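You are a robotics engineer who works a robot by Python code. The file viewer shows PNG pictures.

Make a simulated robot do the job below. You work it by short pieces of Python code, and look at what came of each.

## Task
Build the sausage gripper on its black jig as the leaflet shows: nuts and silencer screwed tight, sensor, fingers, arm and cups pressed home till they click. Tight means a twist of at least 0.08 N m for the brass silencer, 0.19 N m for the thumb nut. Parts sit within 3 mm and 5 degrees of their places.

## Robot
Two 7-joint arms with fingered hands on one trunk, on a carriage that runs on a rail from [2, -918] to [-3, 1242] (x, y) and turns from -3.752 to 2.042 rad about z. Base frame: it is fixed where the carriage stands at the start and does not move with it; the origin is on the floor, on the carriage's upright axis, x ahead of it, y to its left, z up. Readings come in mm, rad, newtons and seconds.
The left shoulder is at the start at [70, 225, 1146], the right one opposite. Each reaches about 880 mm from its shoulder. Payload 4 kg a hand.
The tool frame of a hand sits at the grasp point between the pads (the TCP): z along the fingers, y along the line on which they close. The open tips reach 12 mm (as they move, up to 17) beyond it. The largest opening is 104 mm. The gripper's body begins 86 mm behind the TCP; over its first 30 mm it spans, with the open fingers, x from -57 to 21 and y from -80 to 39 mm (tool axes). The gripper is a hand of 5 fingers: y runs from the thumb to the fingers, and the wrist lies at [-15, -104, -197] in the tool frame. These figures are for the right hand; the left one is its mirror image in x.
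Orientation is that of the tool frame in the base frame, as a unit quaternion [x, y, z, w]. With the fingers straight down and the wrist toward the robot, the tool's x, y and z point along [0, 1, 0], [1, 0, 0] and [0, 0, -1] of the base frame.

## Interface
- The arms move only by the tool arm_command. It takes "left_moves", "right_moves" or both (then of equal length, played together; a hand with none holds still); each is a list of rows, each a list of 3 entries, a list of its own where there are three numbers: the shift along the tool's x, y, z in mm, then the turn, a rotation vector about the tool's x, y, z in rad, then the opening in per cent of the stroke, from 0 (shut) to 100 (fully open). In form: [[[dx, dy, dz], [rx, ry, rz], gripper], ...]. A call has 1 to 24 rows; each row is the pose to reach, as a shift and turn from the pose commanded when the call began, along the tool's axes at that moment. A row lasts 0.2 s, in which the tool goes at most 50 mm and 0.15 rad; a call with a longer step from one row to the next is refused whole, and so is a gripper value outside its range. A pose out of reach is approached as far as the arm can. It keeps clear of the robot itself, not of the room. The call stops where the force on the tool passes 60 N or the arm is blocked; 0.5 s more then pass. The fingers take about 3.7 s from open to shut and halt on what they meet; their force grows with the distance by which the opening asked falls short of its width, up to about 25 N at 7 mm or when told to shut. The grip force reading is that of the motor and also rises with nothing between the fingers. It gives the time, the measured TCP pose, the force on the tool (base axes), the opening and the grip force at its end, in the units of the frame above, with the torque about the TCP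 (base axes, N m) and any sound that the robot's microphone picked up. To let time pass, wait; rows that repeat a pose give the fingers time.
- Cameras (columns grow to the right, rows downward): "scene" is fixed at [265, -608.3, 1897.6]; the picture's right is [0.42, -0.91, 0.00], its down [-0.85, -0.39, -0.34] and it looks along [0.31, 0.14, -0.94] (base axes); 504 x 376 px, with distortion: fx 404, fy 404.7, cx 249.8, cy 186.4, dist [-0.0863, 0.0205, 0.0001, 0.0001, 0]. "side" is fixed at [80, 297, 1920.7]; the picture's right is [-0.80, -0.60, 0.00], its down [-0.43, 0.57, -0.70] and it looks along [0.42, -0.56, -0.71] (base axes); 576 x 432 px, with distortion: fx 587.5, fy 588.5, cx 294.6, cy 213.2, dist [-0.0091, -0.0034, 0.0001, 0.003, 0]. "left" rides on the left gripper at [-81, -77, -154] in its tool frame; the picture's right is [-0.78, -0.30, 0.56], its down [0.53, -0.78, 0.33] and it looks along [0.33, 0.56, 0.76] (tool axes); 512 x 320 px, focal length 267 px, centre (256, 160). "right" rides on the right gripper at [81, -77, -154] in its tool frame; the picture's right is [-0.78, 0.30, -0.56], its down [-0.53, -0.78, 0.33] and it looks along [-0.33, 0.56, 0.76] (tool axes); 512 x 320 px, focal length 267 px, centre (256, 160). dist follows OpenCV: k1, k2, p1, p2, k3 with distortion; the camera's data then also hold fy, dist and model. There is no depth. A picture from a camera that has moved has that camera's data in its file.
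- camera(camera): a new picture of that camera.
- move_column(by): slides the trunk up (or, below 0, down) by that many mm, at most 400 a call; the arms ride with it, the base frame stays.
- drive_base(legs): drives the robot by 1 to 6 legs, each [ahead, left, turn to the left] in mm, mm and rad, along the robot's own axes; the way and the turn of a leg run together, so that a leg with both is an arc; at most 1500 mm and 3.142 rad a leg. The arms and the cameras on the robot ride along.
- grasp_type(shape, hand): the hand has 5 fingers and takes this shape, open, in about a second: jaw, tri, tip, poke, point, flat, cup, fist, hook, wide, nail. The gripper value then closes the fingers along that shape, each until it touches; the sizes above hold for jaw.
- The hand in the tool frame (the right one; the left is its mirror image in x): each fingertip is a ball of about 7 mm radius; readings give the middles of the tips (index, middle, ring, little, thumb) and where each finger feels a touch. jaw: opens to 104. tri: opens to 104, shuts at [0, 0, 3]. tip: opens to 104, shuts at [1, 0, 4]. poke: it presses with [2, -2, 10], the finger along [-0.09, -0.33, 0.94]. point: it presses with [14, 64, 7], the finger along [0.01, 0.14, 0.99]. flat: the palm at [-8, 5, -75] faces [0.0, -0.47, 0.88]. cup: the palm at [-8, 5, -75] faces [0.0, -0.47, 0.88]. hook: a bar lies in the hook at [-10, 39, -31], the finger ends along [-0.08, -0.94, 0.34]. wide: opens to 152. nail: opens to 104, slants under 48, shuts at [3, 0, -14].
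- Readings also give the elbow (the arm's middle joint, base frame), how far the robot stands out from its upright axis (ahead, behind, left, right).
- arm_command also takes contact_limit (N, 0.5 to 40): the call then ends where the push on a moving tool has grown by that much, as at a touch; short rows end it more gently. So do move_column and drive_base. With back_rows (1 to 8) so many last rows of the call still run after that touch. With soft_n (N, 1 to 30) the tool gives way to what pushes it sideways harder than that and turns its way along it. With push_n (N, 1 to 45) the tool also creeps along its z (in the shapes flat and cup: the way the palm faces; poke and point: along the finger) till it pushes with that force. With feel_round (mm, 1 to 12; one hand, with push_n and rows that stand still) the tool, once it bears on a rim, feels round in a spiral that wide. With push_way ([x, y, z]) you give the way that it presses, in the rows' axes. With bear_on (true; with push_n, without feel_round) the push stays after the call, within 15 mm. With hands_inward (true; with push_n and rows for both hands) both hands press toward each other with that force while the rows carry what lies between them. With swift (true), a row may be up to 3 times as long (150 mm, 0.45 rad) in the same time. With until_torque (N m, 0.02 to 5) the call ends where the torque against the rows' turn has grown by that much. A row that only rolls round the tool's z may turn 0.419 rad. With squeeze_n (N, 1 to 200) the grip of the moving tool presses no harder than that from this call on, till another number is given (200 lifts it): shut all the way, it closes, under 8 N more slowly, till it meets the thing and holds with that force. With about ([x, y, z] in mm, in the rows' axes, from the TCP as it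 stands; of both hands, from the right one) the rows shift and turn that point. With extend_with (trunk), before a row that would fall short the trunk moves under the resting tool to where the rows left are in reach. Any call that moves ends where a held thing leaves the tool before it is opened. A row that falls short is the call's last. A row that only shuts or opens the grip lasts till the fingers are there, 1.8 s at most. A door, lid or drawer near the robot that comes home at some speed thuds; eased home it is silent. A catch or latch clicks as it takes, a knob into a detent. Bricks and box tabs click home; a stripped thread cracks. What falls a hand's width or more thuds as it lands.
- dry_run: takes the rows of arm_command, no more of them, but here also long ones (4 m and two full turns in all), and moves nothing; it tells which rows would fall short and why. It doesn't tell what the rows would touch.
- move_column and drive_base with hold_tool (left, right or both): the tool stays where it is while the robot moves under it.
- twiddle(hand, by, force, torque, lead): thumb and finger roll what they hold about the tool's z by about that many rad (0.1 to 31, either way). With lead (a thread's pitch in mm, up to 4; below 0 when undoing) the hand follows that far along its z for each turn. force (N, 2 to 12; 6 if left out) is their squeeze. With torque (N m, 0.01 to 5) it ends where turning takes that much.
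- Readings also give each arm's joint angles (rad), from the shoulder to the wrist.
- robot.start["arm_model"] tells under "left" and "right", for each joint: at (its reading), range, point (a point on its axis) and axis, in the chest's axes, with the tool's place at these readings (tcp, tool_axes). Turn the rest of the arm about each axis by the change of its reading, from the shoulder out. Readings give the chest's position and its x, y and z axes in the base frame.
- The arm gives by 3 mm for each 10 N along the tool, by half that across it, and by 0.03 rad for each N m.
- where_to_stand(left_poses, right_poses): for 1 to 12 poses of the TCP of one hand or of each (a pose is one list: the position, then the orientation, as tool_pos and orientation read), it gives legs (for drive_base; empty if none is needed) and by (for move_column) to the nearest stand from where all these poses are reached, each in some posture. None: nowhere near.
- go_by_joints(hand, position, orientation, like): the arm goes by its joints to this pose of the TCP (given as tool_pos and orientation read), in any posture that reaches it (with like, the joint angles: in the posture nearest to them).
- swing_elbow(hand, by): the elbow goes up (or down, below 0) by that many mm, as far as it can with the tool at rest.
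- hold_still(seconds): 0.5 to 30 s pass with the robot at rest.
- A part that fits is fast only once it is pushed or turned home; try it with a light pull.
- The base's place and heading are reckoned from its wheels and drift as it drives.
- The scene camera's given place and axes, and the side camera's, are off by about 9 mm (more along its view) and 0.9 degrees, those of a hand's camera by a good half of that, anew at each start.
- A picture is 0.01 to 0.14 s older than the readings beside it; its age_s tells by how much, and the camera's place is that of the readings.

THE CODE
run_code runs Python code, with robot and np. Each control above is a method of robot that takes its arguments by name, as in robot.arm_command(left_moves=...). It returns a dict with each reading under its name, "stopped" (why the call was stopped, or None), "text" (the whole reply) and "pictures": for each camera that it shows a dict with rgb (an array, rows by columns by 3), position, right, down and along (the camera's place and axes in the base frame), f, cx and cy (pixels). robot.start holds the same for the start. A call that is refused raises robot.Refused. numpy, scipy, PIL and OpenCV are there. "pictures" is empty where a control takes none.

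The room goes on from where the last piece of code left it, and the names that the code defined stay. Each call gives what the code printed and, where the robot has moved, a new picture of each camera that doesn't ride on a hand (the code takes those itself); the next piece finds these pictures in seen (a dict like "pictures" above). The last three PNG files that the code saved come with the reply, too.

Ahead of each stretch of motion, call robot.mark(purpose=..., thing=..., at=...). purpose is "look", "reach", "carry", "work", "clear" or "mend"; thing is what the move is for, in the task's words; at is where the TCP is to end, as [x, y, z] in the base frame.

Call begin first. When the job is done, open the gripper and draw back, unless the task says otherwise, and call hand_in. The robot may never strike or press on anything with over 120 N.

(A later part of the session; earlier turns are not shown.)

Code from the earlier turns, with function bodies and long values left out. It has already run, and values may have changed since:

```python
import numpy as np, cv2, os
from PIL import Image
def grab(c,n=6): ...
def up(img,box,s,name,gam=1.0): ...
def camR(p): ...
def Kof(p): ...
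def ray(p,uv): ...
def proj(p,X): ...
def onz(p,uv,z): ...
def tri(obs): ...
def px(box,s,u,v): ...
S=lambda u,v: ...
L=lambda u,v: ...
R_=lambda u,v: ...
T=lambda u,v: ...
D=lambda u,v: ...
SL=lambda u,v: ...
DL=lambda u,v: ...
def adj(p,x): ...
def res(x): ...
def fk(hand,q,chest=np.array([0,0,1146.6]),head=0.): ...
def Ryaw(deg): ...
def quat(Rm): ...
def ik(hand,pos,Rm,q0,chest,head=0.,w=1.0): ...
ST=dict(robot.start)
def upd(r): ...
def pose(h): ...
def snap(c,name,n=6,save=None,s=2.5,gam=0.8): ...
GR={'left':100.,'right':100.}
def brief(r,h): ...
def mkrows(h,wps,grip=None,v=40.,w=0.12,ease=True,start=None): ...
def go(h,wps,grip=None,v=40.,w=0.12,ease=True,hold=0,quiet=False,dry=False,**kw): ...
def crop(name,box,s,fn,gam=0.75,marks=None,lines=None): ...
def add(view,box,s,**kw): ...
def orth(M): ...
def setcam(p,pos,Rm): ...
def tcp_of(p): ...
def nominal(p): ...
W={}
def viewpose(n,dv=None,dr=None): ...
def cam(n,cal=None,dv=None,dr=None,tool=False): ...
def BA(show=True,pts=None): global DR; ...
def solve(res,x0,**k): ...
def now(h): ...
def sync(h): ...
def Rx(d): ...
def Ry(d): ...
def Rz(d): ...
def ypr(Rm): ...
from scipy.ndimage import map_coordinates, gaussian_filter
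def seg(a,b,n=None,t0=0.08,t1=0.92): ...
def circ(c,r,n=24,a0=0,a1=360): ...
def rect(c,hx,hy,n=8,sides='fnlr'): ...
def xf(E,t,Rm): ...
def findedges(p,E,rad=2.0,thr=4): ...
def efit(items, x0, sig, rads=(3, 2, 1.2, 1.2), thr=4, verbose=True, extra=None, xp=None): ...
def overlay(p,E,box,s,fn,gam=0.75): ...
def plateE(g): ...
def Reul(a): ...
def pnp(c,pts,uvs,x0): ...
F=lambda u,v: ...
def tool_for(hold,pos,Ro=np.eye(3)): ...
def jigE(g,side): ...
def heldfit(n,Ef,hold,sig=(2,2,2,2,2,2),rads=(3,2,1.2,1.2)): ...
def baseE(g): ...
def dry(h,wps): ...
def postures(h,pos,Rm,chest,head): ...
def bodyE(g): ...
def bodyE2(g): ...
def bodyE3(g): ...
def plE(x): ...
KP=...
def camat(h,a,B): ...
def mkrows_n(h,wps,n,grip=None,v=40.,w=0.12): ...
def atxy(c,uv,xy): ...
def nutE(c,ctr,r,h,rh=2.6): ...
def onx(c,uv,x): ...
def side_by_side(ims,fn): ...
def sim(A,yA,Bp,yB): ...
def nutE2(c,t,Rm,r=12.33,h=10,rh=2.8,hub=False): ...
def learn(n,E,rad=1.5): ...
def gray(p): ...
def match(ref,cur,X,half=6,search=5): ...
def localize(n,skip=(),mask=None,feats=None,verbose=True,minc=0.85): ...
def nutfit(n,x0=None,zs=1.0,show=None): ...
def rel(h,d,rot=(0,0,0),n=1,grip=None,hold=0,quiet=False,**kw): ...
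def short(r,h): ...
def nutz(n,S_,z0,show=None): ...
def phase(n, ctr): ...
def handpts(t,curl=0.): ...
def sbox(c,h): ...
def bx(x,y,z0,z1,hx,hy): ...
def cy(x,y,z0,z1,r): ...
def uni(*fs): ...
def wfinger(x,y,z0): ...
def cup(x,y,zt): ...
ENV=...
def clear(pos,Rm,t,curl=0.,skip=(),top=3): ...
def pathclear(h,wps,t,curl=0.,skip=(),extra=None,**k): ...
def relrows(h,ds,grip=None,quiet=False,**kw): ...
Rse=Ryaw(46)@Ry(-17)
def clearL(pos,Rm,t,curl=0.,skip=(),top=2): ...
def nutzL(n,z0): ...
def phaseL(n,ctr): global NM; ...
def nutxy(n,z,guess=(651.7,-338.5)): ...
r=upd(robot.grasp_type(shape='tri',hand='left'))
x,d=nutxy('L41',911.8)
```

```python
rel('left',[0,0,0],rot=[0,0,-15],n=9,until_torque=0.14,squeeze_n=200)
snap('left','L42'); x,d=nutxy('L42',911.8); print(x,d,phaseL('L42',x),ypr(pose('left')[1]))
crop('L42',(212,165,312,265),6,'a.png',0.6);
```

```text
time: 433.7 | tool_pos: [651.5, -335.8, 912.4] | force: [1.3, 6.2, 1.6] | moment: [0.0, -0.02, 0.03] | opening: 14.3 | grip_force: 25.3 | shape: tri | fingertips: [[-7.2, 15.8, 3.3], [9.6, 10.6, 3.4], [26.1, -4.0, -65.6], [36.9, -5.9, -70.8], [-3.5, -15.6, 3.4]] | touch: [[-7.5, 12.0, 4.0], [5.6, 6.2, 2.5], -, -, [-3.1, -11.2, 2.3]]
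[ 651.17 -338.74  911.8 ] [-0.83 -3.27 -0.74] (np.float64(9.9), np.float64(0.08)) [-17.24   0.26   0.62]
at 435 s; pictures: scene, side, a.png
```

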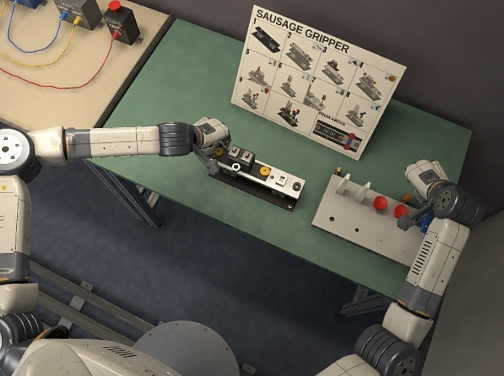

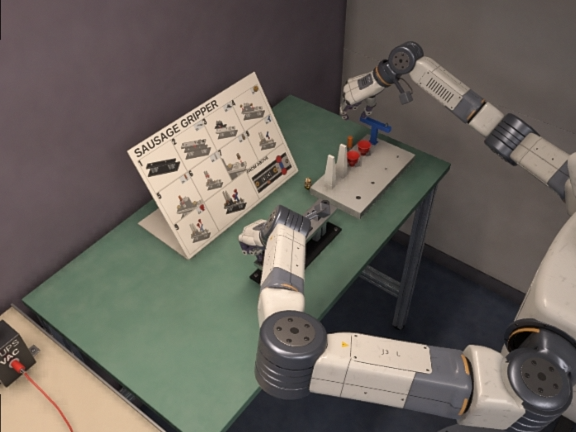

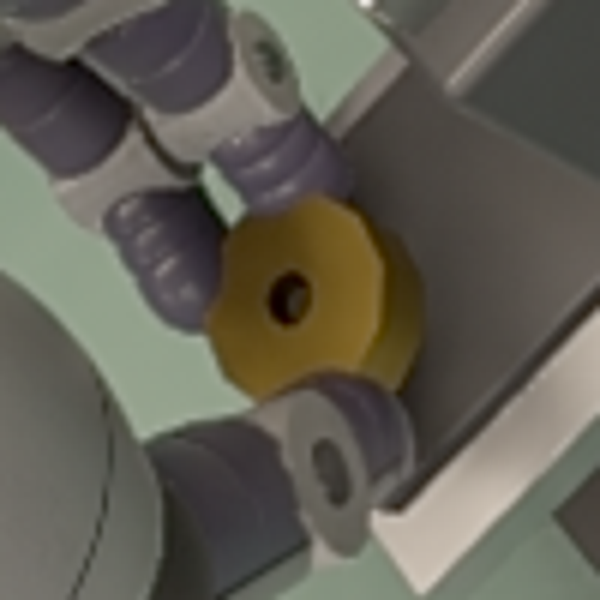

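```python
print([l for l in ST['text'].split('\n') if not l.startswith(('left_','right_'))])
def topview(n,ctr,R=17,s=9,gam=0.55):
    c=cam(n); g=np.arange(-R,R,1/s); X,Y=np.meshgrid(-g,-g,indexing='ij')
    uv=proj(c,np.c_[X.ravel()+ctr[0],Y.ravel()+ctr[1],np.full(X.size,ctr[2])])
    im=np.stack([map_coordinates(c['fl'][...,k],[uv[:,1],uv[:,0]],order=3).reshape(X.shape) for k in range(3)],-1)
    im=np.ascontiguousarray(np.clip(255*(np.clip(im,0,255)/255)**gam,0,255).astype(np.uint8)); cv2.putText(im,n,(4,16),0,.6,(255,255,255),1)
    return im
def phase2(n,ctr):
    c=dict(cam(n)); c['eg']=0.6; c['mask']=[]; out=[]
    f=c['fl']; gold=(f[...,0]-f[...,2])/(f[...,0]+f[...,2]+10)
    th=np.radians(np.arange(0,360,1.5)); rr=np.arange(10.5,14.5,0.05)
    P_=np.stack([ctr[0]+np.outer(np.cos(th),rr),ctr[1]+np.outer(np.sin(th),rr),np.full((len(th),len(rr)),ctr[2])],-1)
    uv=proj(c,P_.reshape(-1,3)); I=np.stack([map_coordinates(255*(f[...,k]/255)**.6,[uv[:,1],uv[:,0]],order=3).reshape(len(th),-1) for k in range(3)],-1)
    G=np.linalg.norm(np.gradient(I,axis=1),axis=-1); r=rr[G.argmax(1)]; w=G.max(1)*(np.abs(r-12.4)<1)
    hp=r-gaussian_filter(r*w,8,mode='wrap')/(gaussian_filter(w,8,mode='wrap')+1e-9); hp=np.clip(hp,-.4,.4)
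    z=(w*hp*np.exp(12j*th)).sum()/w.sum()*2
    return round(float(np.degrees(np.angle(z))/12%30),1),round(float(abs(z)),2)
ns=['L29','L30','L31','L32','L34','L35','L37','L38','L39','L40','L41','L42']; ims=[]
for n in ns:
    x,d=nutxy(n,911.8); ims.append(topview(n,x)); print(n,phase2(n,x))
Image.fromarray(np.vstack([np.hstack(ims[i:i+4]) for i in(0,4,8)])).save('a.png')
```

```text
['time: 433.7', "left joints allow a turn about the tool's z of: [1.92, -2.443]", 'trunk travel left (down, up): [-639.0, 301.0]', 'robot x, y, heading: [-3.0, -446.4, 0.005]', 'stands out: [787.0, 228.0, 1909.0, 692.0]', 'chest position: [1.8, -446.1, 1143.0]', 'chest axes: [[1.0, 0.0045, 0.0], [-0.0045, 1.0, -0.0011], [0.0, 0.0011, 1.0]]']
L29 (9.8, 0.08)
L30 (13.1, 0.14)
L31 (6.4, 0.09)
L32 (8.2, 0.07)
L34 (3.1, 0.14)
L35 (2.0, 0.15)
L37 (3.6, 0.18)
L38 (3.0, 0.13)
L39 (3.6, 0.14)
L40 (3.9, 0.1)
L41 (1.3, 0.14)
L42 (1.3, 0.12)
at 435 s; pictures: a.png
```

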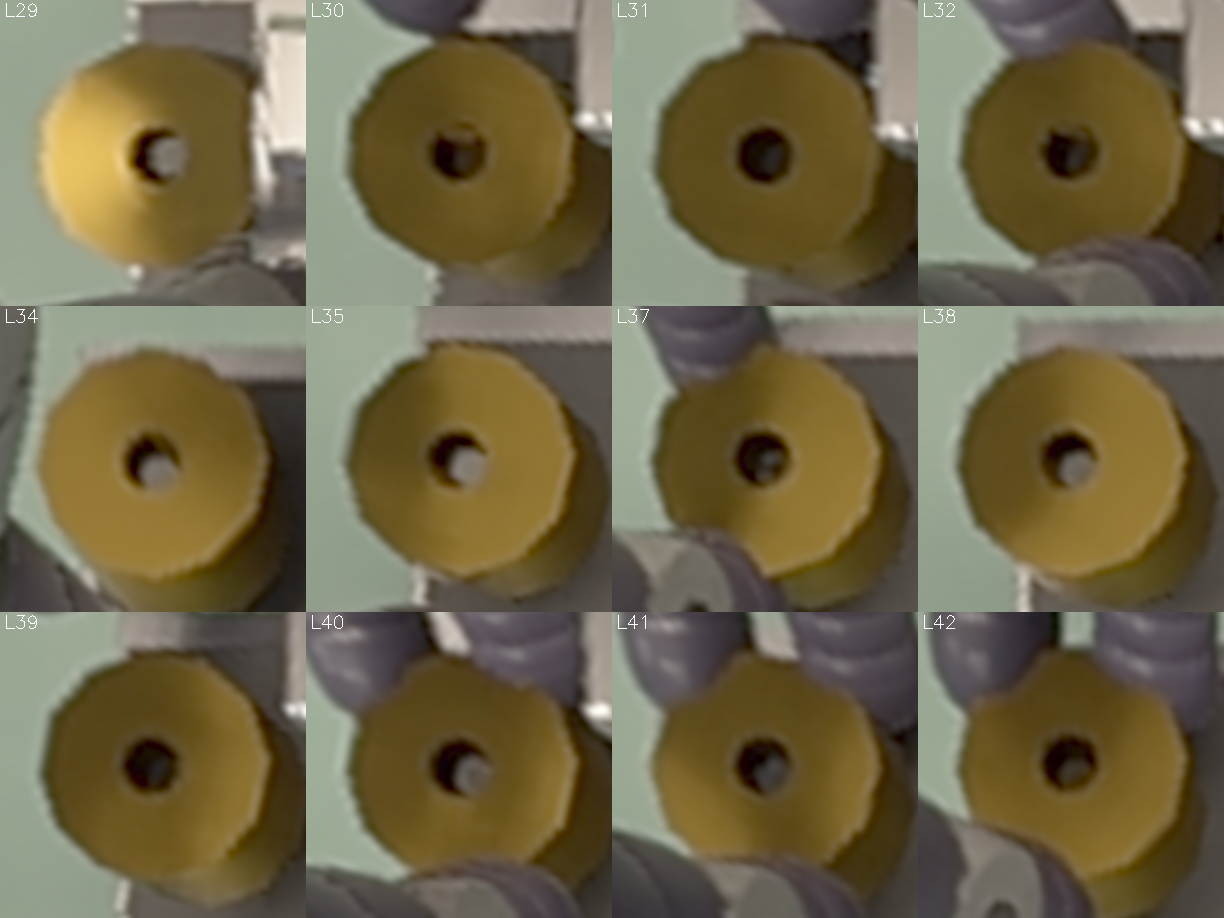

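```python
rel('left',[0,0,0],grip=33,quiet=True)
rel('left',[0,0,0],rot=[0,0,30],n=4,quiet=True)
snap('left','L43'); x,d=nutxy('L43',911.8); a,B=viewpose('L43'); print(x,B.T@d,phase2('L43',x),ypr(B))
e=d-B@[-0.8,0.8,0]
if np.hypot(*e[:2])>1.2:
    rel('left',[e[0],e[1],0],quiet=True)
rel('left',[0,0,0],grip=0,hold=2)
snap('left','L44'); x,d=nutxy('L44',911.8); a,B=viewpose('L44'); print(x,B.T@d,phase2('L44',x),ypr(B))
```

```text
[ 651.82 -338.95  911.8 ] [0.8  1.49 1.67] (28.8, 0.12) [12.63  0.28  0.6 ]
time: 443.7 | tool_pos: [650.8, -335.7, 912.8] | force: [-1.3, 0.7, 0.4] | mean force: [-0.51, 0.08, 0.09] | moment: [-0.03, 0.01, 0.1] | opening: 14.9 | grip_force: 24.6 | shape: tri | fingertips: [[-9.1, 14.9, 3.9], [8.5, 14.7, 3.0], [24.7, -7.3, -63.4], [36.2, -7.7, -68.6], [-1.0, -15.4, 3.0]] | touch: [[-7.6, 11.7, 5.3], [4.5, 11.0, 2.7], -, -, [0.2, -11.5, 2.8]]
[ 651.94 -338.68  911.8 ] [-2.06  0.96  0.7 ] (28.6, 0.09) [12.65  0.34  0.63]
at 444 s; pictures: scene, side
```

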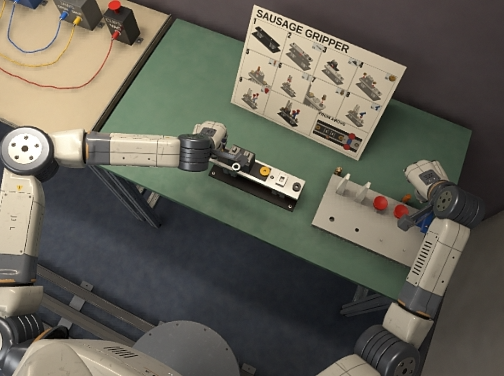

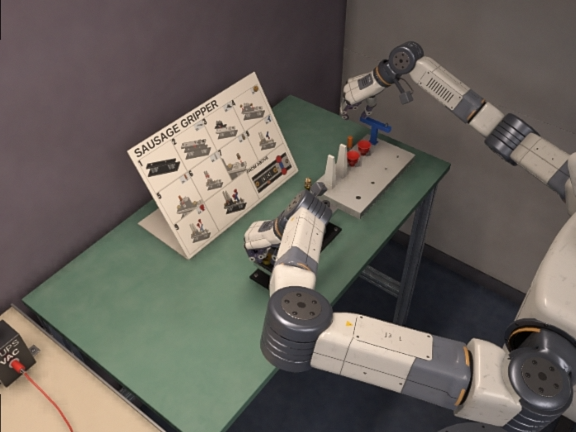

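```python
tot=0
for step in (12,7,6):
    m0=ST['left_moment'][2]
    r=rel('left',[0,0,0],rot=[0,0,-step],n=max(2,step//3),until_torque=max(0.06,0.30-m0)); tot+=step
    if ST['left_moment'][2]>=0.26 or r['stopped'] or np.hypot(*ST['left_force'][:2])>8: break
snap('left','L45'); x,d=nutxy('L45',911.8); a,B=viewpose('L45'); print(x,B.T@d,phase2('L45',x),ypr(B))
side_by_side([topview(n,nutxy(n,911.8)[0]) for n in('L43','L44','L45')],'a.png')
```

```text
time: 445.2 | tool_pos: [649.4, -336.7, 912.4] | force: [-1.9, 3.6, -1.1] | moment: [0.01, -0.03, 0.17] | opening: 14.9 | grip_force: 24.6 | shape: tri | fingertips: [[-9.8, 16.4, 4.6], [7.8, 12.9, 2.9], [24.7, -3.9, -65.6], [36.7, -5.2, -71.2], [-4.0, -15.9, 2.8]] | touch: [[-8.9, 11.8, 4.2], [5.3, 11.7, 2.9], -, -, [-3.5, -11.5, 2.8]]
time: 446.2 | tool_pos: [651.0, -334.5, 911.0] | force: [1.1, 6.1, -0.8] | moment: [0.0, -0.1, 0.2] | opening: 13.4 | grip_force: 25.1 | shape: tri | fingertips: [[-9.8, 16.4, 4.6], [9.1, 10.8, 2.3], [24.7, -3.9, -65.6], [36.7, -5.2, -71.2], [5.9, -12.8, 1.0]] | touch: [[-8.9, 12.4, 3.7], [4.7, 9.3, 2.6], -, -, [4.4, -8.2, 0.7]]
time: 446.9 | tool_pos: [652.6, -332.1, 912.2] | force: [1.0, 6.5, 0.1] | moment: [0.01, -0.04, 0.09] | opening: 13.5 | grip_force: 25.0 | shape: tri | fingertips: [[-8.8, 17.6, 3.8], [9.3, 9.3, 1.6], [24.7, -3.9, -65.6], [36.7, -5.2, -71.2], [3.2, -13.2, 2.5]] | touch: [[-7.1, 13.4, 4.1], [3.7, 7.0, 6.7], -, -, [1.1, -9.1, 1.9]]
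[ 651.93 -338.17  911.8 ] [-6.    1.16  0.08] (23.0, 0.15) [-11.89  -0.02   0.78]
at 447 s; pictures: scene, side, a.png
```

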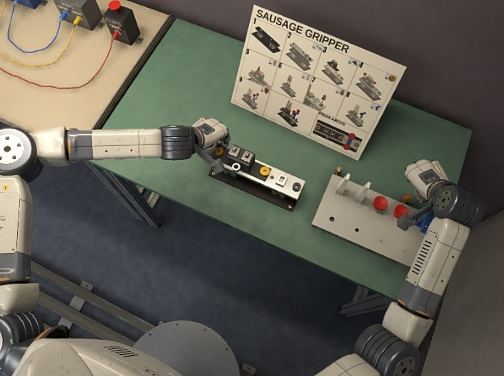

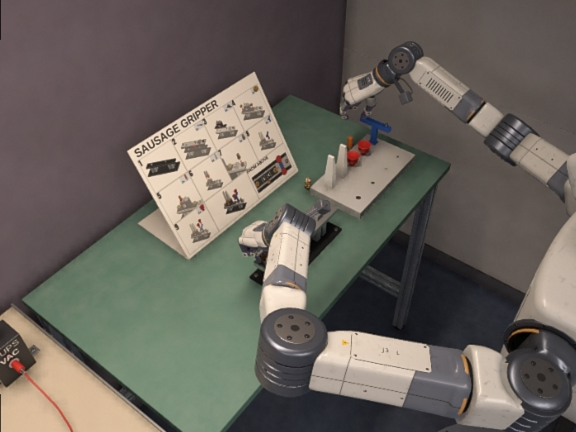

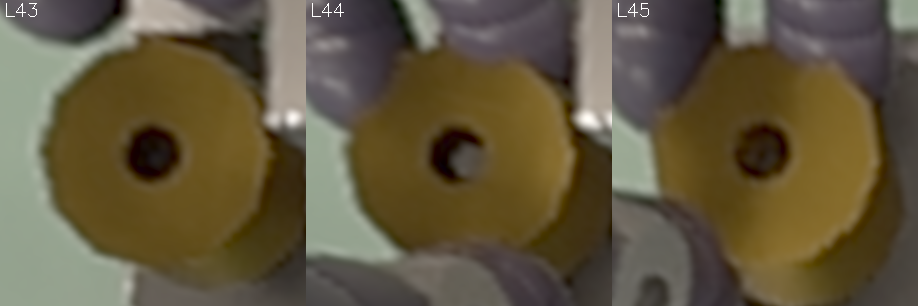

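```python
rel('left',[0,0,0],grip=33,quiet=True)
rel('left',[0.3,-1.8,-1.5],rot=[0,0,27],n=4,quiet=True)
snap('left','L46'); x,d=nutxy('L46',911.8); a,B=viewpose('L46'); print(x,B.T@d,phase2('L46',x),ypr(B),ST['left_force'])
side_by_side([crop('L46',(212,165,312,267),3,None,0.6),topview('L46',x)],'a.png')
```

```text
[ 650.79 -338.81  911.8 ] [ 0.24  0.58 -0.99] (25.8, 0.15) [14.6   0.27  0.95] [-0.2, 0.0, -0.3]
at 450 s; pictures: scene, side, a.png
```

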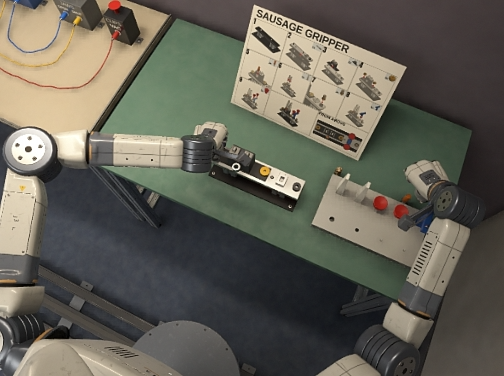

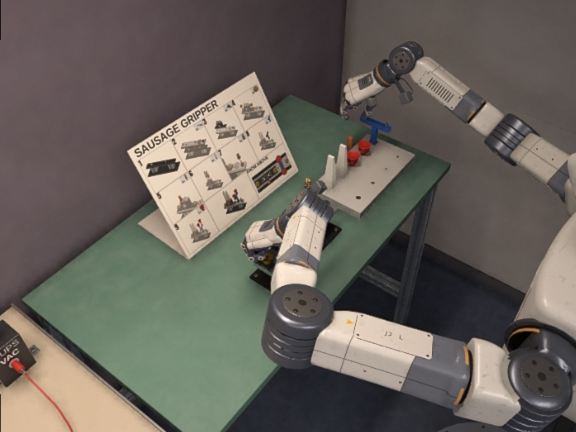

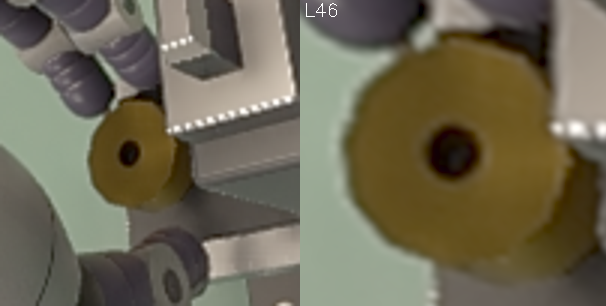

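```python
def st(n):
    snap('left',n); x,d=nutxy(n,911.8); a,B=viewpose(n); Fv=np.array(ST['left_force']); M=ST['left_moment'][2]+np.cross(-d,Fv)[2]/1000
    print(n,'nut in tool',B.T@d,'phase',phase2(n,x),'yaw',ypr(B)[0].round(1),'M axis',round(M,3)); return M
rel('left',[0,0,0],grip=0,hold=2); st('L47')
B=pose('left')[1]
rel('left',B@[-2.2,0,0],rot=[0,0,-12],n=4,until_torque=0.3); st('L48')
```

```text
time: 451.9 | tool_pos: [650.6, -340.3, 910.7] | force: [1.0, 0.8, 0.4] | mean force: [0.84, 0.35, 0.22] | moment: [0.0, -0.07, 0.01] | opening: 14.9 | grip_force: 17.9 | shape: tri | fingertips: [[-8.9, 15.2, 5.0], [7.9, 14.5, 4.3], [24.9, -6.5, -62.1], [36.4, -8.4, -68.7], [0.2, -15.4, 1.5]] | touch: [[-6.5, 11.8, 4.8], [5.2, 11.8, 4.3], -, -, [-0.1, -11.0, 2.6]]
L47 nut in tool [-0.06  0.41 -1.11] phase (26.4, 0.09) yaw 14.5 M axis 0.01
time: 453.1 | tool_pos: [650.5, -340.3, 910.5] | force: [-1.0, 3.3, -0.1] | moment: [0.0, 0.02, 0.14] | opening: 13.8 | grip_force: 25.1 | shape: tri | fingertips: [[-9.4, 13.7, 3.8], [11.6, 12.8, 2.8], [24.7, -4.7, -65.6], [36.8, -5.8, -70.4], [-3.1, -16.1, 1.9]] | touch: [[-8.2, 9.5, 4.0], [6.8, 11.4, 2.6], -, -, [-1.3, -11.2, 2.6]]
L48 nut in tool [ 0.1   0.61 -1.02] phase (22.6, 0.14) yaw 2.9 M axis 0.138
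at 453 s; pictures: scene, side
```

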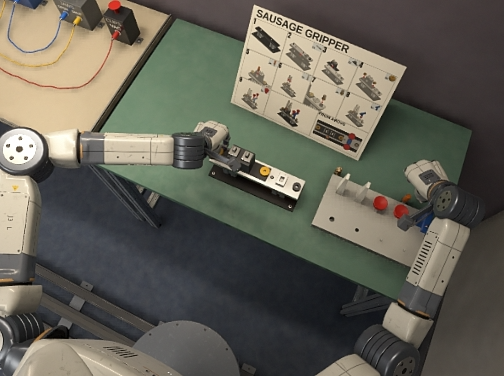

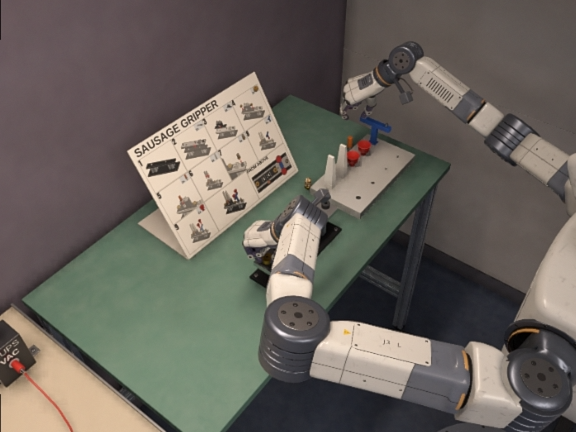

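```python
for n in('L49','L50'):
    B=pose('left')[1]
    r=rel('left',B@[-2.4,0,0],rot=[0,0,-7],n=3,until_torque=max(0.08,0.33-ST['left_moment'][2])); M=st(n)
    if M>=0.27 or r['stopped'] or np.hypot(*ST['left_force'][:2])>12: break
```

```text
time: 454.2 | tool_pos: [651.3, -341.4, 911.1] | force: [-1.2, 4.8, 0.7] | moment: [0.05, 0.0, 0.14] | opening: 13.2 | grip_force: 25.3 | shape: tri | fingertips: [[-7.1, 13.9, 3.4], [10.8, 14.4, 3.1], [24.8, -4.4, -65.1], [36.8, -5.8, -70.4], [-0.7, -15.3, 3.2]] | touch: [[-6.6, 8.9, 3.6], [9.6, 9.4, 3.1], -, -, [-0.6, -12.0, 3.2]]
L49 nut in tool [ 2.72 -0.39 -1.19] phase (23.3, 0.16) yaw -3.9 M axis 0.138
time: 455.4 | tool_pos: [649.4, -349.5, 911.3] | force: [-4.4, -2.2, 0.0] | moment: [-0.01, -0.07, 0.02] | opening: 12.2 | grip_force: 24.8 | shape: tri | fingertips: [[-6.9, 0.5, 0.4], [7.1, 16.4, 3.2], [24.8, -4.4, -65.1], [36.8, -5.8, -70.4], [2.8, -12.8, 1.2]] | touch: [[-0.4, 2.0, -1.6], [8.3, 11.3, 4.0], -, -, [4.5, -9.2, 1.9]]
L50 nut in tool [12.17  1.02 -0.49] phase (0.2, 0.09) yaw -11.5 M axis -0.024
at 455 s; pictures: scene, side
```

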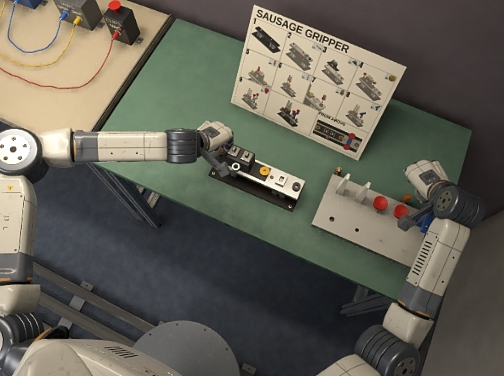

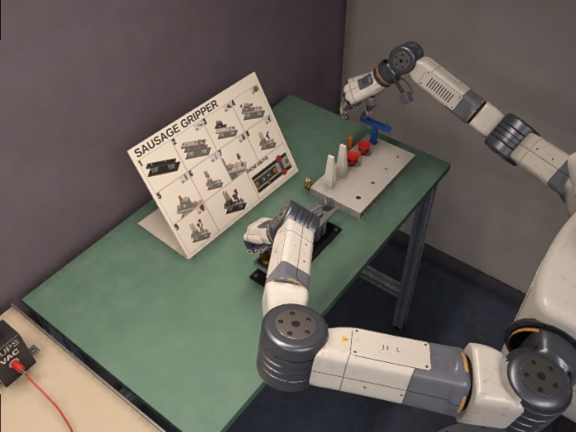

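```python
robot.mark(purpose='clear',thing='thumb nut',at=[651,-338,950])
rel('left',[0,0,0],grip=40)
snap('left','L51',save='a.png',gam=0.6); x,d=nutxy('L51',911.8); print(x,d,phase2('L51',x))
xb,_=nutxy('L51',911.8,(650.6,-474)); print(xb,phase2('L51',xb))
for n in('R15','R16','R17','R18','R19','R20','R21','R22','L25','L34'):
    xx,_=nutxy(n,911.8,(651,-474)); print(n,xx,phase2(n,xx))
side_by_side([topview(n,nutxy(n,911.8)[0]) for n in('L48','L49','L50','L51')],'b.png')
```

```text
time: 457.3 | tool_pos: [650.5, -349.8, 910.1] | force: [-0.3, 0.7, -0.4] | mean force: [-1.3, -0.07, -0.02] | moment: [0.0, 0.02, 0.01] | opening: 42.2 | grip_force: 0.0 | shape: tri | fingertips: [[-9.5, 28.4, 3.5], [8.4, 28.0, 4.0], [25.1, -5.8, -55.6], [37.8, -8.6, -63.4], [0.7, -29.7, 2.6]]
[ 652.12 -337.8   911.8 ] [ 2.37 10.8   1.42] (24.8, 0.14)
[ 651.05 -473.88  911.8 ] (23.1, 0.14)
R15 [ 650.95 -474.42  911.8 ] (23.7, 0.15)
R16 [ 652.27 -475.21  911.8 ] (23.7, 0.03)
R17 [ 652.3  -474.49  911.8 ] (23.2, 0.1)
R18 [ 651.81 -474.07  911.8 ] (23.7, 0.13)
R19 [ 651.88 -473.38  911.8 ] (22.4, 0.14)
R20 [ 651.65 -473.35  911.8 ] (23.6, 0.12)
R21 [ 652.4  -474.79  911.8 ] (25.1, 0.13)
R22 [ 652.26 -475.17  911.8 ] (23.8, 0.14)
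L25 [ 649.92 -474.9   911.8 ] (22.4, 0.12)
L34 [ 651.17 -474.39  911.8 ] (22.1, 0.16)
at 457 s; pictures: scene, side, a.png, b.png
```

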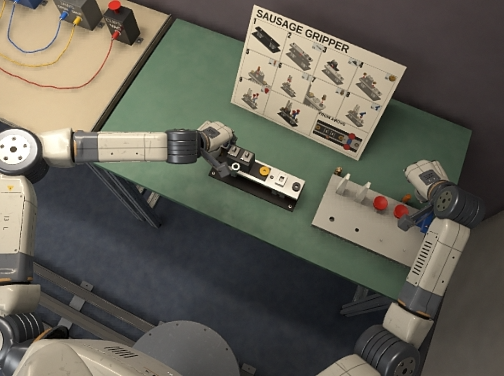

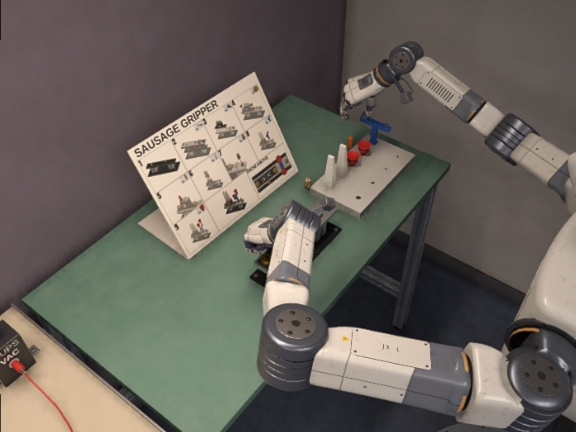

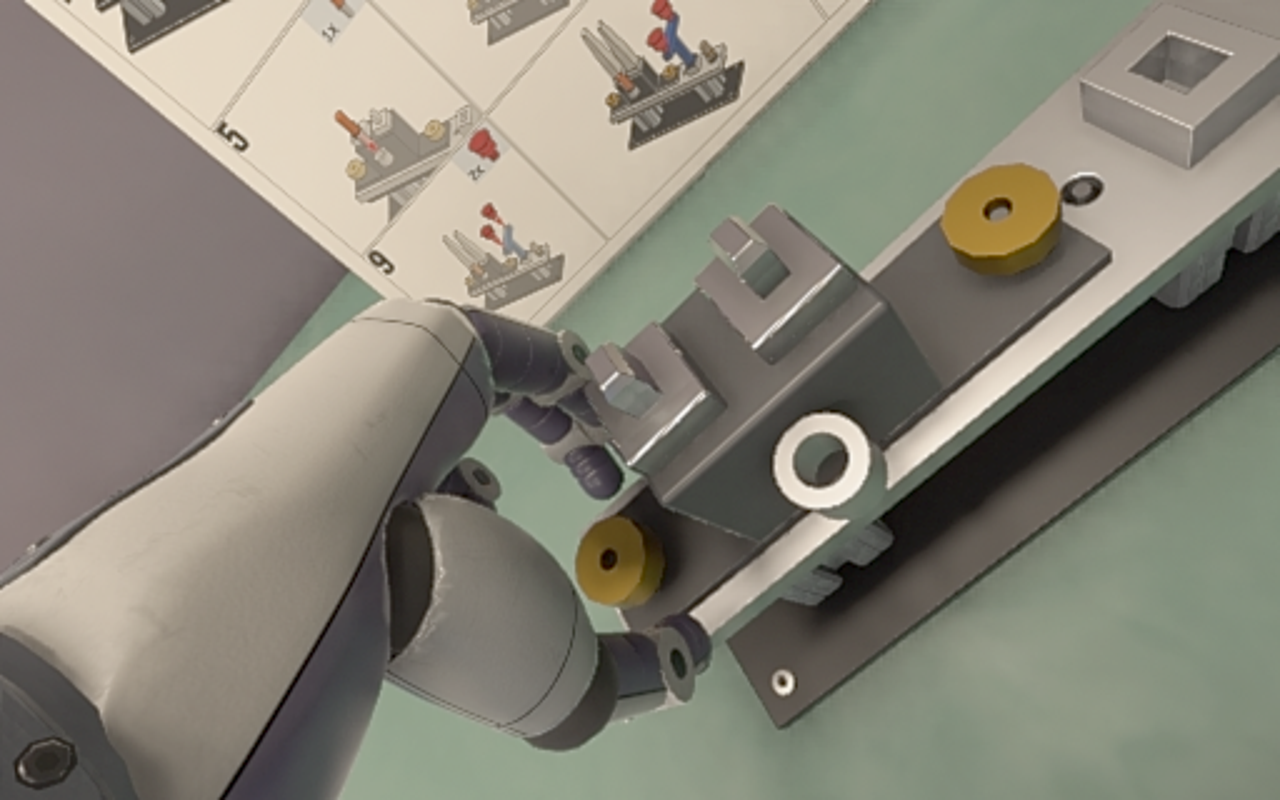

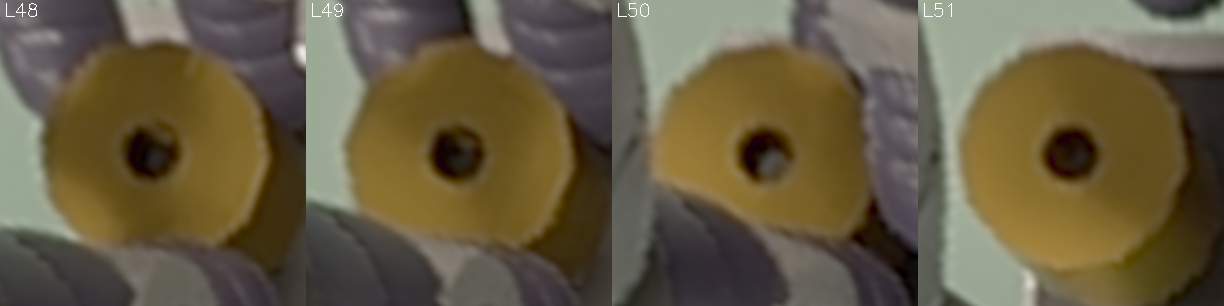

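```python
robot.mark(purpose='work',thing='thumb nut',at=[651,-338.5,911.5])
rel('left',[0.0,7.2,0.8],rot=[0,0,29.4],n=5,quiet=True)
r=upd(robot.grasp_type(shape='tip',hand='left')); GR['left']=100
rel('left',[0,0,0],grip=31,hold=1,quiet=True)
snap('left','L52'); x,d=nutxy('L52',911.8); a,B=viewpose('L52'); print(x,B.T@d,phase2('L52',x),ypr(B),ST['left_force'],ST['left_fingertips'])
side_by_side([crop('L52',(212,165,312,267),3,None,0.6),topview('L52',x)],'a.png')
```

```text
[ 651.31 -338.4   911.8 ] [1.67 0.19 2.  ] (25.5, 0.16) [17.93  0.06  0.69] [0.0, 0.1, 0.5] [[-0.2, 24.2, 3.8], [8.4, -3.9, -46.8], [26.0, -7.1, -54.6], [36.7, -7.8, -61.8], [0.6, -24.2, 3.0]]
at 462 s; pictures: scene, side, a.png
```

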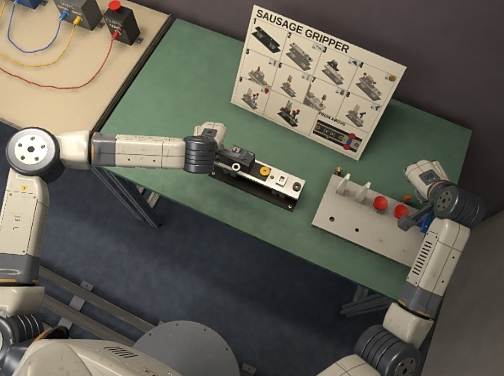

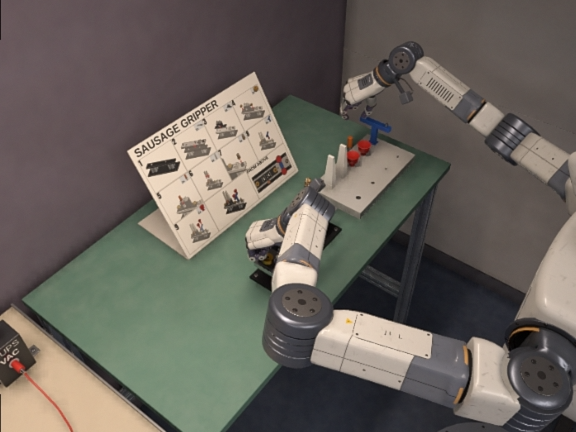

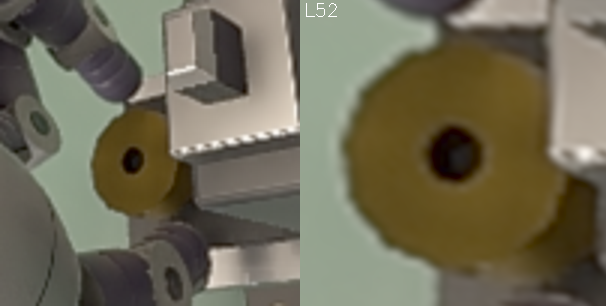

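```python
rel('left',B@[1.6,0.2,2.4],rot=[0,0,1.5],quiet=True)
snap('left','L53'); x,d=nutxy('L53',911.8); a,B=viewpose('L53'); print(x,B.T@d,phase2('L53',x),ypr(B),ST['left_force'])
if abs((B.T@d)[0])<0.8 and (B.T@d)[2]<0.6:
    rel('left',[0,0,0],grip=0,hold=2)
    if ST['left_grip_force']<24: rel('left',[0,0,0],hold=2)
    st('L54')
```

```text
[ 650.05 -337.62  911.8 ] [-0.31 -0.39 -0.98] (25.9, 0.08) [19.7   0.01  0.69] [0.3, 0.2, 0.2]
time: 464.5 | tool_pos: [650.6, -336.3, 910.6] | force: [1.1, -0.4, -0.1] | mean force: [0.23, 0.02, 0.13] | moment: [0.02, -0.03, -0.08] | opening: 18.4 | grip_force: 24.8 | shape: tip | fingertips: [[0.2, 15.4, 3.2], [9.3, -4.6, -55.6], [24.8, -7.7, -62.7], [35.4, -6.1, -68.0], [-0.1, -17.4, 1.9]] | touch: [[-0.2, 11.4, 3.2], -, -, -, [-0.3, -12.1, 2.4]]
L54 nut in tool [-0.59 -0.6  -1.15] phase (25.5, 0.1) yaw 19.6 M axis -0.081
at 464 s; pictures: scene, side
```

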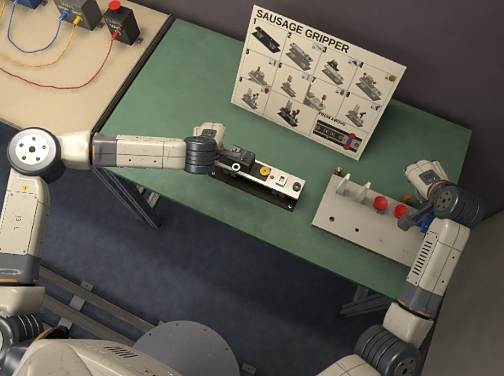

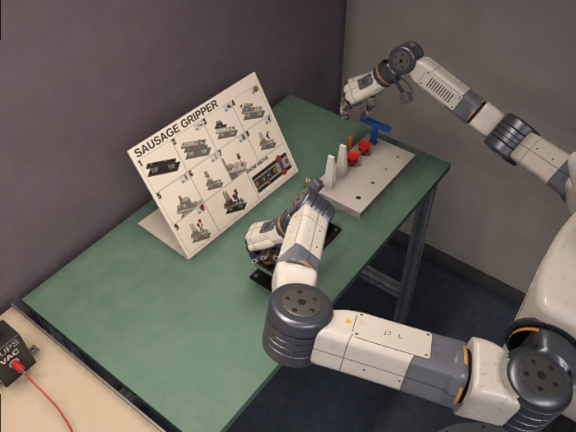

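```python
for n,step in(('L55',12),('L56',6),('L57',5),('L58',5)):
    r=rel('left',[0,0,0],rot=[0,0,-step],n=max(3,step//2),until_torque=max(0.08,0.32-ST['left_moment'][2])); M1=M if n!='L55' else -1; M=st(n)
    if M>=0.26 or r['stopped'] or np.hypot(*ST['left_force'][:2])>5 or M<M1-0.03: break
```

```text
time: 466.2 | tool_pos: [649.5, -336.0, 909.7] | force: [-0.5, 2.9, 2.2] | moment: [0.01, -0.02, 0.15] | opening: 18.5 | grip_force: 24.7 | shape: tip | fingertips: [[0.0, 14.6, 3.4], [9.9, -3.3, -58.6], [25.5, -3.9, -66.1], [36.9, -6.6, -70.7], [-2.5, -16.8, 2.0]] | touch: [[-1.0, 12.3, 3.9], -, -, -, [-2.2, -13.0, 2.2]]
L55 nut in tool [-2.21 -0.46 -1.87] phase (22.9, 0.13) yaw 7.6 M axis 0.152
time: 467.0 | tool_pos: [650.1, -336.2, 910.2] | force: [-1.0, 1.8, 1.1] | moment: [0.0, -0.01, 0.24] | opening: 18.6 | grip_force: 24.8 | shape: tip | fingertips: [[-0.3, 14.9, 2.3], [9.9, -3.3, -58.6], [25.5, -3.9, -66.1], [36.9, -6.6, -70.7], [-5.2, -16.7, 1.8]] | touch: [[-0.6, 11.4, 3.5], -, -, -, [-2.8, -12.3, 2.0]]
L56 nut in tool [-2.44  0.09 -0.7 ] phase (24.5, 0.11) yaw 1.8 M axis 0.242
time: 468.1 | tool_pos: [650.6, -336.7, 910.2] | force: [0.1, 0.8, 1.8] | moment: [0.0, -0.03, 0.34] | opening: 18.6 | grip_force: 25.1 | shape: tip | fingertips: [[0.3, 14.5, 4.8], [9.9, -3.3, -58.6], [25.5, -3.9, -66.1], [36.9, -6.6, -70.7], [-4.2, -17.5, 1.9]] | touch: [[-1.1, 12.4, 4.4], -, -, -, [-2.9, -13.2, 2.4]]
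L57 nut in tool [-2.43 -0.34 -1.82] phase (20.6, 0.11) yaw -2.9 M axis 0.34
at 468 s; pictures: scene, side
```

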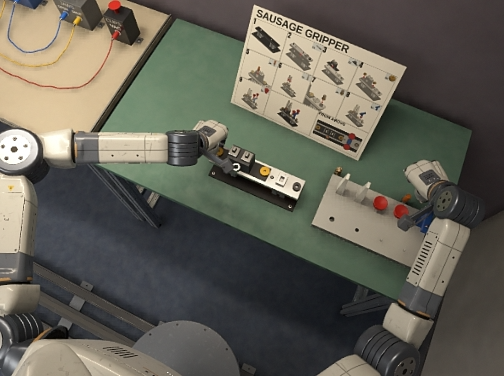

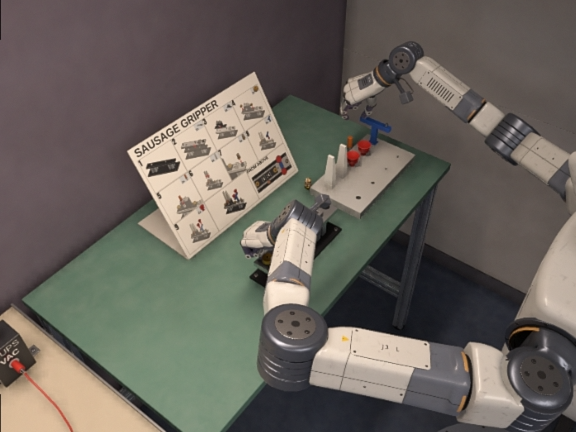

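```python
robot.mark(purpose='clear',thing='thumb nut',at=[600,-215,1000])
rel('left',[0,0,0],grip=36)
snap('left','L59'); x,d=nutxy('L59',911.8); print(phase2('L59',x))
ENV['nutA']=cy(651.5,-337.8,896,912,12.5)
for yw,tl,Pp in[(-45,-66,(615,-215,1000)),(-50,-66,(610,-215,1000)),(-45,-72,(600,-225,1010))]:
    Rp=Ryaw(yw)@Rx(tl); c=camat('left',Pp,Rp); print(yw,tl,c['position'],{k:(proj(c,v)[0]*2.5).round().astype(int).tolist() for k,v in KP.items()})
add('R29',(0,0),2.5,sensor=(488,567),cup1=(329,416),cup2=(363,593),f2_tnl=(388,150),f2_tfl=(445,160),f2_tfr=(450,186),f2_tnr=(395,177),leaf_br=(479,231),leaf_tr=(1111,85),arm_pf=(599,745),sil=(377,96),f2_bnl=(222,256),f1_bnl=(193,104))
BA(show=['R23','R29'],pts=['sensor','cup1','cup2','f1','f2','arm_pf','arm_pn','sil','J_ring','J_peg1','J_peg2','tray_nl'])
crop('R29',(110,195,250,320),7,'a.png',0.7);
```

```text
time: 469.5 | tool_pos: [650.8, -336.3, 908.8] | force: [0.5, 0.3, -0.1] | mean force: [-0.08, 0.2, 1.02] | moment: [-0.01, -0.02, -0.02] | opening: 39.4 | grip_force: 0.0 | shape: tip | fingertips: [[0.5, 26.2, 4.1], [9.5, -4.5, -48.5], [25.1, -6.2, -56.9], [35.9, -7.9, -61.9], [0.7, -26.6, 2.4]]
(21.5, 0.16)
-45 -66 [ 431.61 -151.94  996.39] {'stud1': [1000, 623], 'stud2': [1176, 470], 'ring': [1121, 464], 'peg': [985, 433], 'ftop': [883, 253], 'sock': [1227, 431], 'port': [1270, 403], 'cupn': [1187, 253], 'cupf': [1060, 324]}
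-50 -66 [ 432.8  -136.2   996.39] {'stud1': [965, 632], 'stud2': [1117, 489], 'ring': [1072, 480], 'peg': [947, 451], 'ftop': [852, 279], 'sock': [1161, 454], 'port': [1196, 429], 'cupn': [1124, 289], 'cupf': [1009, 353]}
-45 -72 [ 417.55 -162.88  988.19] {'stud1': [992, 703], 'stud2': [1187, 552], 'ring': [1119, 543], 'peg': [982, 506], 'ftop': [883, 324], 'sock': [1245, 514], 'port': [1292, 486], 'cupn': [1193, 332], 'cupf': [1071, 398]}
cost 169.20898628373527 452 drift [-0.54 -0.34 -0.03]
  res D arm_pf [ 0.2  -0.76]
  res L0 jig_t_nl [-0.04 -0.66]
  res L18 J_fl [-0.35  0.66]
  res L18 J_ring [ 0.69 -0.02]
  res L18 J_peg1 [-0.02 -0.67]
  res L2 body_t3 [0.42 0.71]
  res R0 jig_b_nl [ 0.17 -0.79]
  res R1 f1_bnl [0.   0.76]
  res R1 f2_bnl [-0.7   0.88]
  res R2 f2_bnr [-0.65  0.03]
  res R29 cup1 [ 0.75 -0.18]
  res R29 arm_pf [-0.62 -0.  ]
  res R29 leaf_br [-0.61  0.16]
  tip L3 0 [-0.71 -0.92]
  tip L3 1 [ 0.2  -1.06]
  tip R2 0 [ 0.43 -0.67]
  tip R3 0 [-0.81 -0.56]
scene [ 5.29  5.12  7.97  0.65 -0.16 -0.25]
side [-3.43  0.43  0.01 -0.24 -0.24  0.15]
left [ 0.22 -5.5  -2.52 -0.04 -0.12 -0.13]
right [ 3.28 -1.01  1.83  0.33 -0.14  0.08]
R23 [-0.47 -0.5  -0.35 -0.04 -0.    0.02]
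R29 [ 0.53  0.35 -0.27  0.1   0.01 -0.04]
sensor [ 761.96 -849.68  876.61] [0.64 0.52 0.89]
cup1 [ 711.35 -785.38  879.26] [0.46 0.4  0.76]
cup2 [ 711.57 -843.36  879.26] [0.5  0.47 0.76]
f1 [ 711.21 -676.17  949.3 ] [0.46 0.37 0.63]
f2 [ 711.46 -731.14  949.29] [0.5  0.42 0.65]
arm_pf [ 753.54 -905.45  927.63] [0.68 0.63 0.8 ]
arm_pn [ 680.04 -905.05  927.61] [0.78 0.63 0.81]
sil [ 766.19 -653.08  855.35] [0.64 0.55 0.99]
J_ring [ 620.85 -405.29  935.02] [0.35 0.37 0.63]
J_peg1 [ 651.08 -387.28  970.52] [0.34 0.36 0.58]
J_peg2 [ 651.02 -423.34  970.47] [0.37 0.37 0.58]
tray_nl [ 592.01 -641.73  844.25] [0.36 0.37 0.66]
at 469 s; pictures: scene, side, a.png
```

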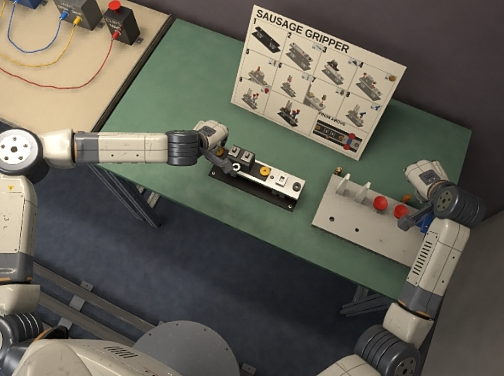

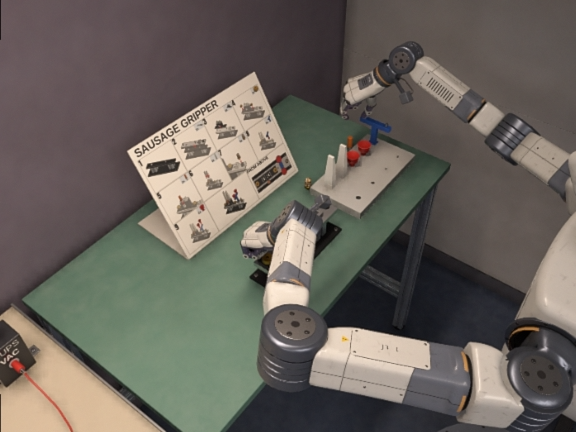

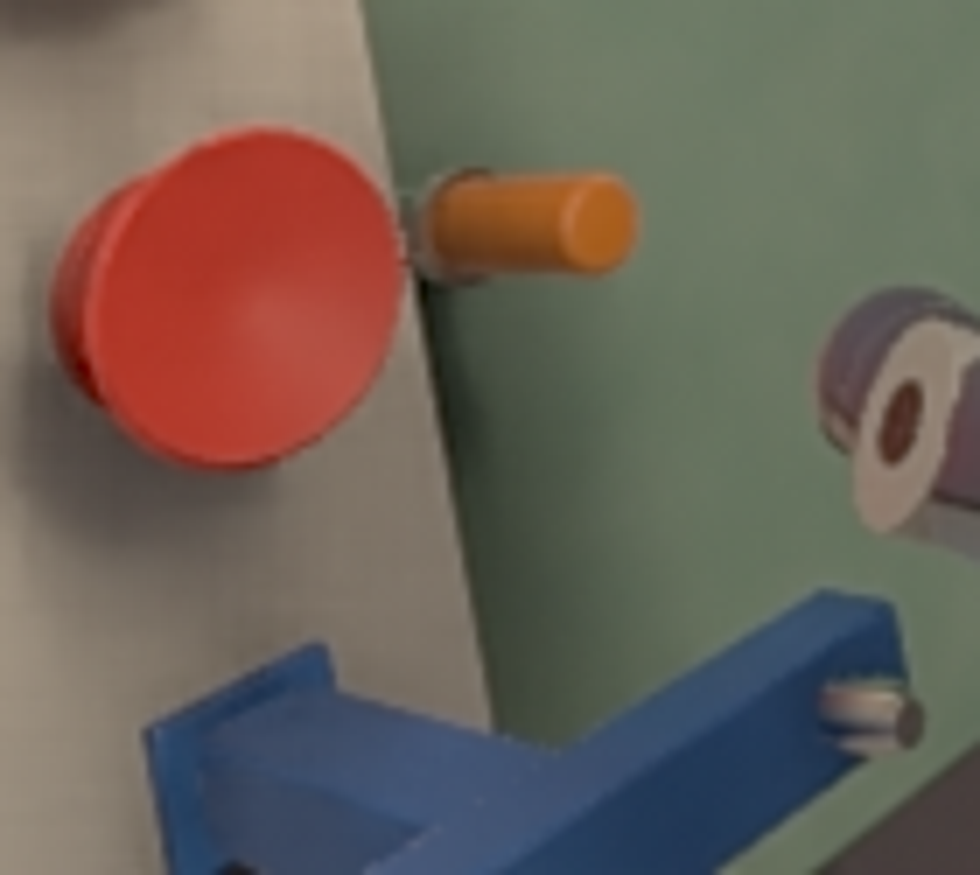

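```python
robot.mark(purpose='reach',thing='sensor',at=[762,-849.7,870])
Rp=Ryaw(-50)@Rx(-64); Pp=np.array([612,-215,1000.])
p,Rm=sync('left'); sync('right')
lr,_,_=mkrows('left',[(p+[0,3,30],Rm),((640,-290,985),Ryaw(-18)@Rx(-20)),(Pp,Rp)],w=0.12,v=25)
SE=W['sensor'].copy(); TC=np.array([0.2,0,3.3])
rr=mkrows_n('right',[(SE+[-2,0,45]-Rse@TC,Rse),(SE+[0,0,18]-Rse@TC,Rse)],len(lr),grip=26)
print(len(lr),robot.dry_run(left_moves=lr,right_moves=rr)['text'].split('\n')[0])
r=upd(robot.arm_command(left_moves=lr,right_moves=rr)); GR['right']=26; short(r,'right'); print(r['left_joint angles'],r['right_joint angles'])
snap('left','L60',save='b.png',gam=0.7); snap('right','R30'); crop('R30',(150,140,330,320),6,'a.png',0.7);
```

```text
13 every row is in reach
time: 473.3 | tool_pos: [760.0, -848.1, 896.9] | force: [0.3, -1.1, 0.0] | moment: [0.01, 0.01, 0.0] | opening: 25.0 | grip_force: 0.1 | shape: tip | fingertips: [[0.1, 21.4, 4.2], [-8.7, -3.6, -46.4], [-24.8, -6.2, -55.4], [-35.6, -8.5, -62.4], [-0.6, -21.7, 2.4]]
[0.731, 1.133, -0.913, 1.667, 0.237, 0.518, 1.018] [1.161, 0.599, -0.595, 0.766, 1.147, -1.164, -1.023]
at 473 s; pictures: scene, side, b.png, a.png
```

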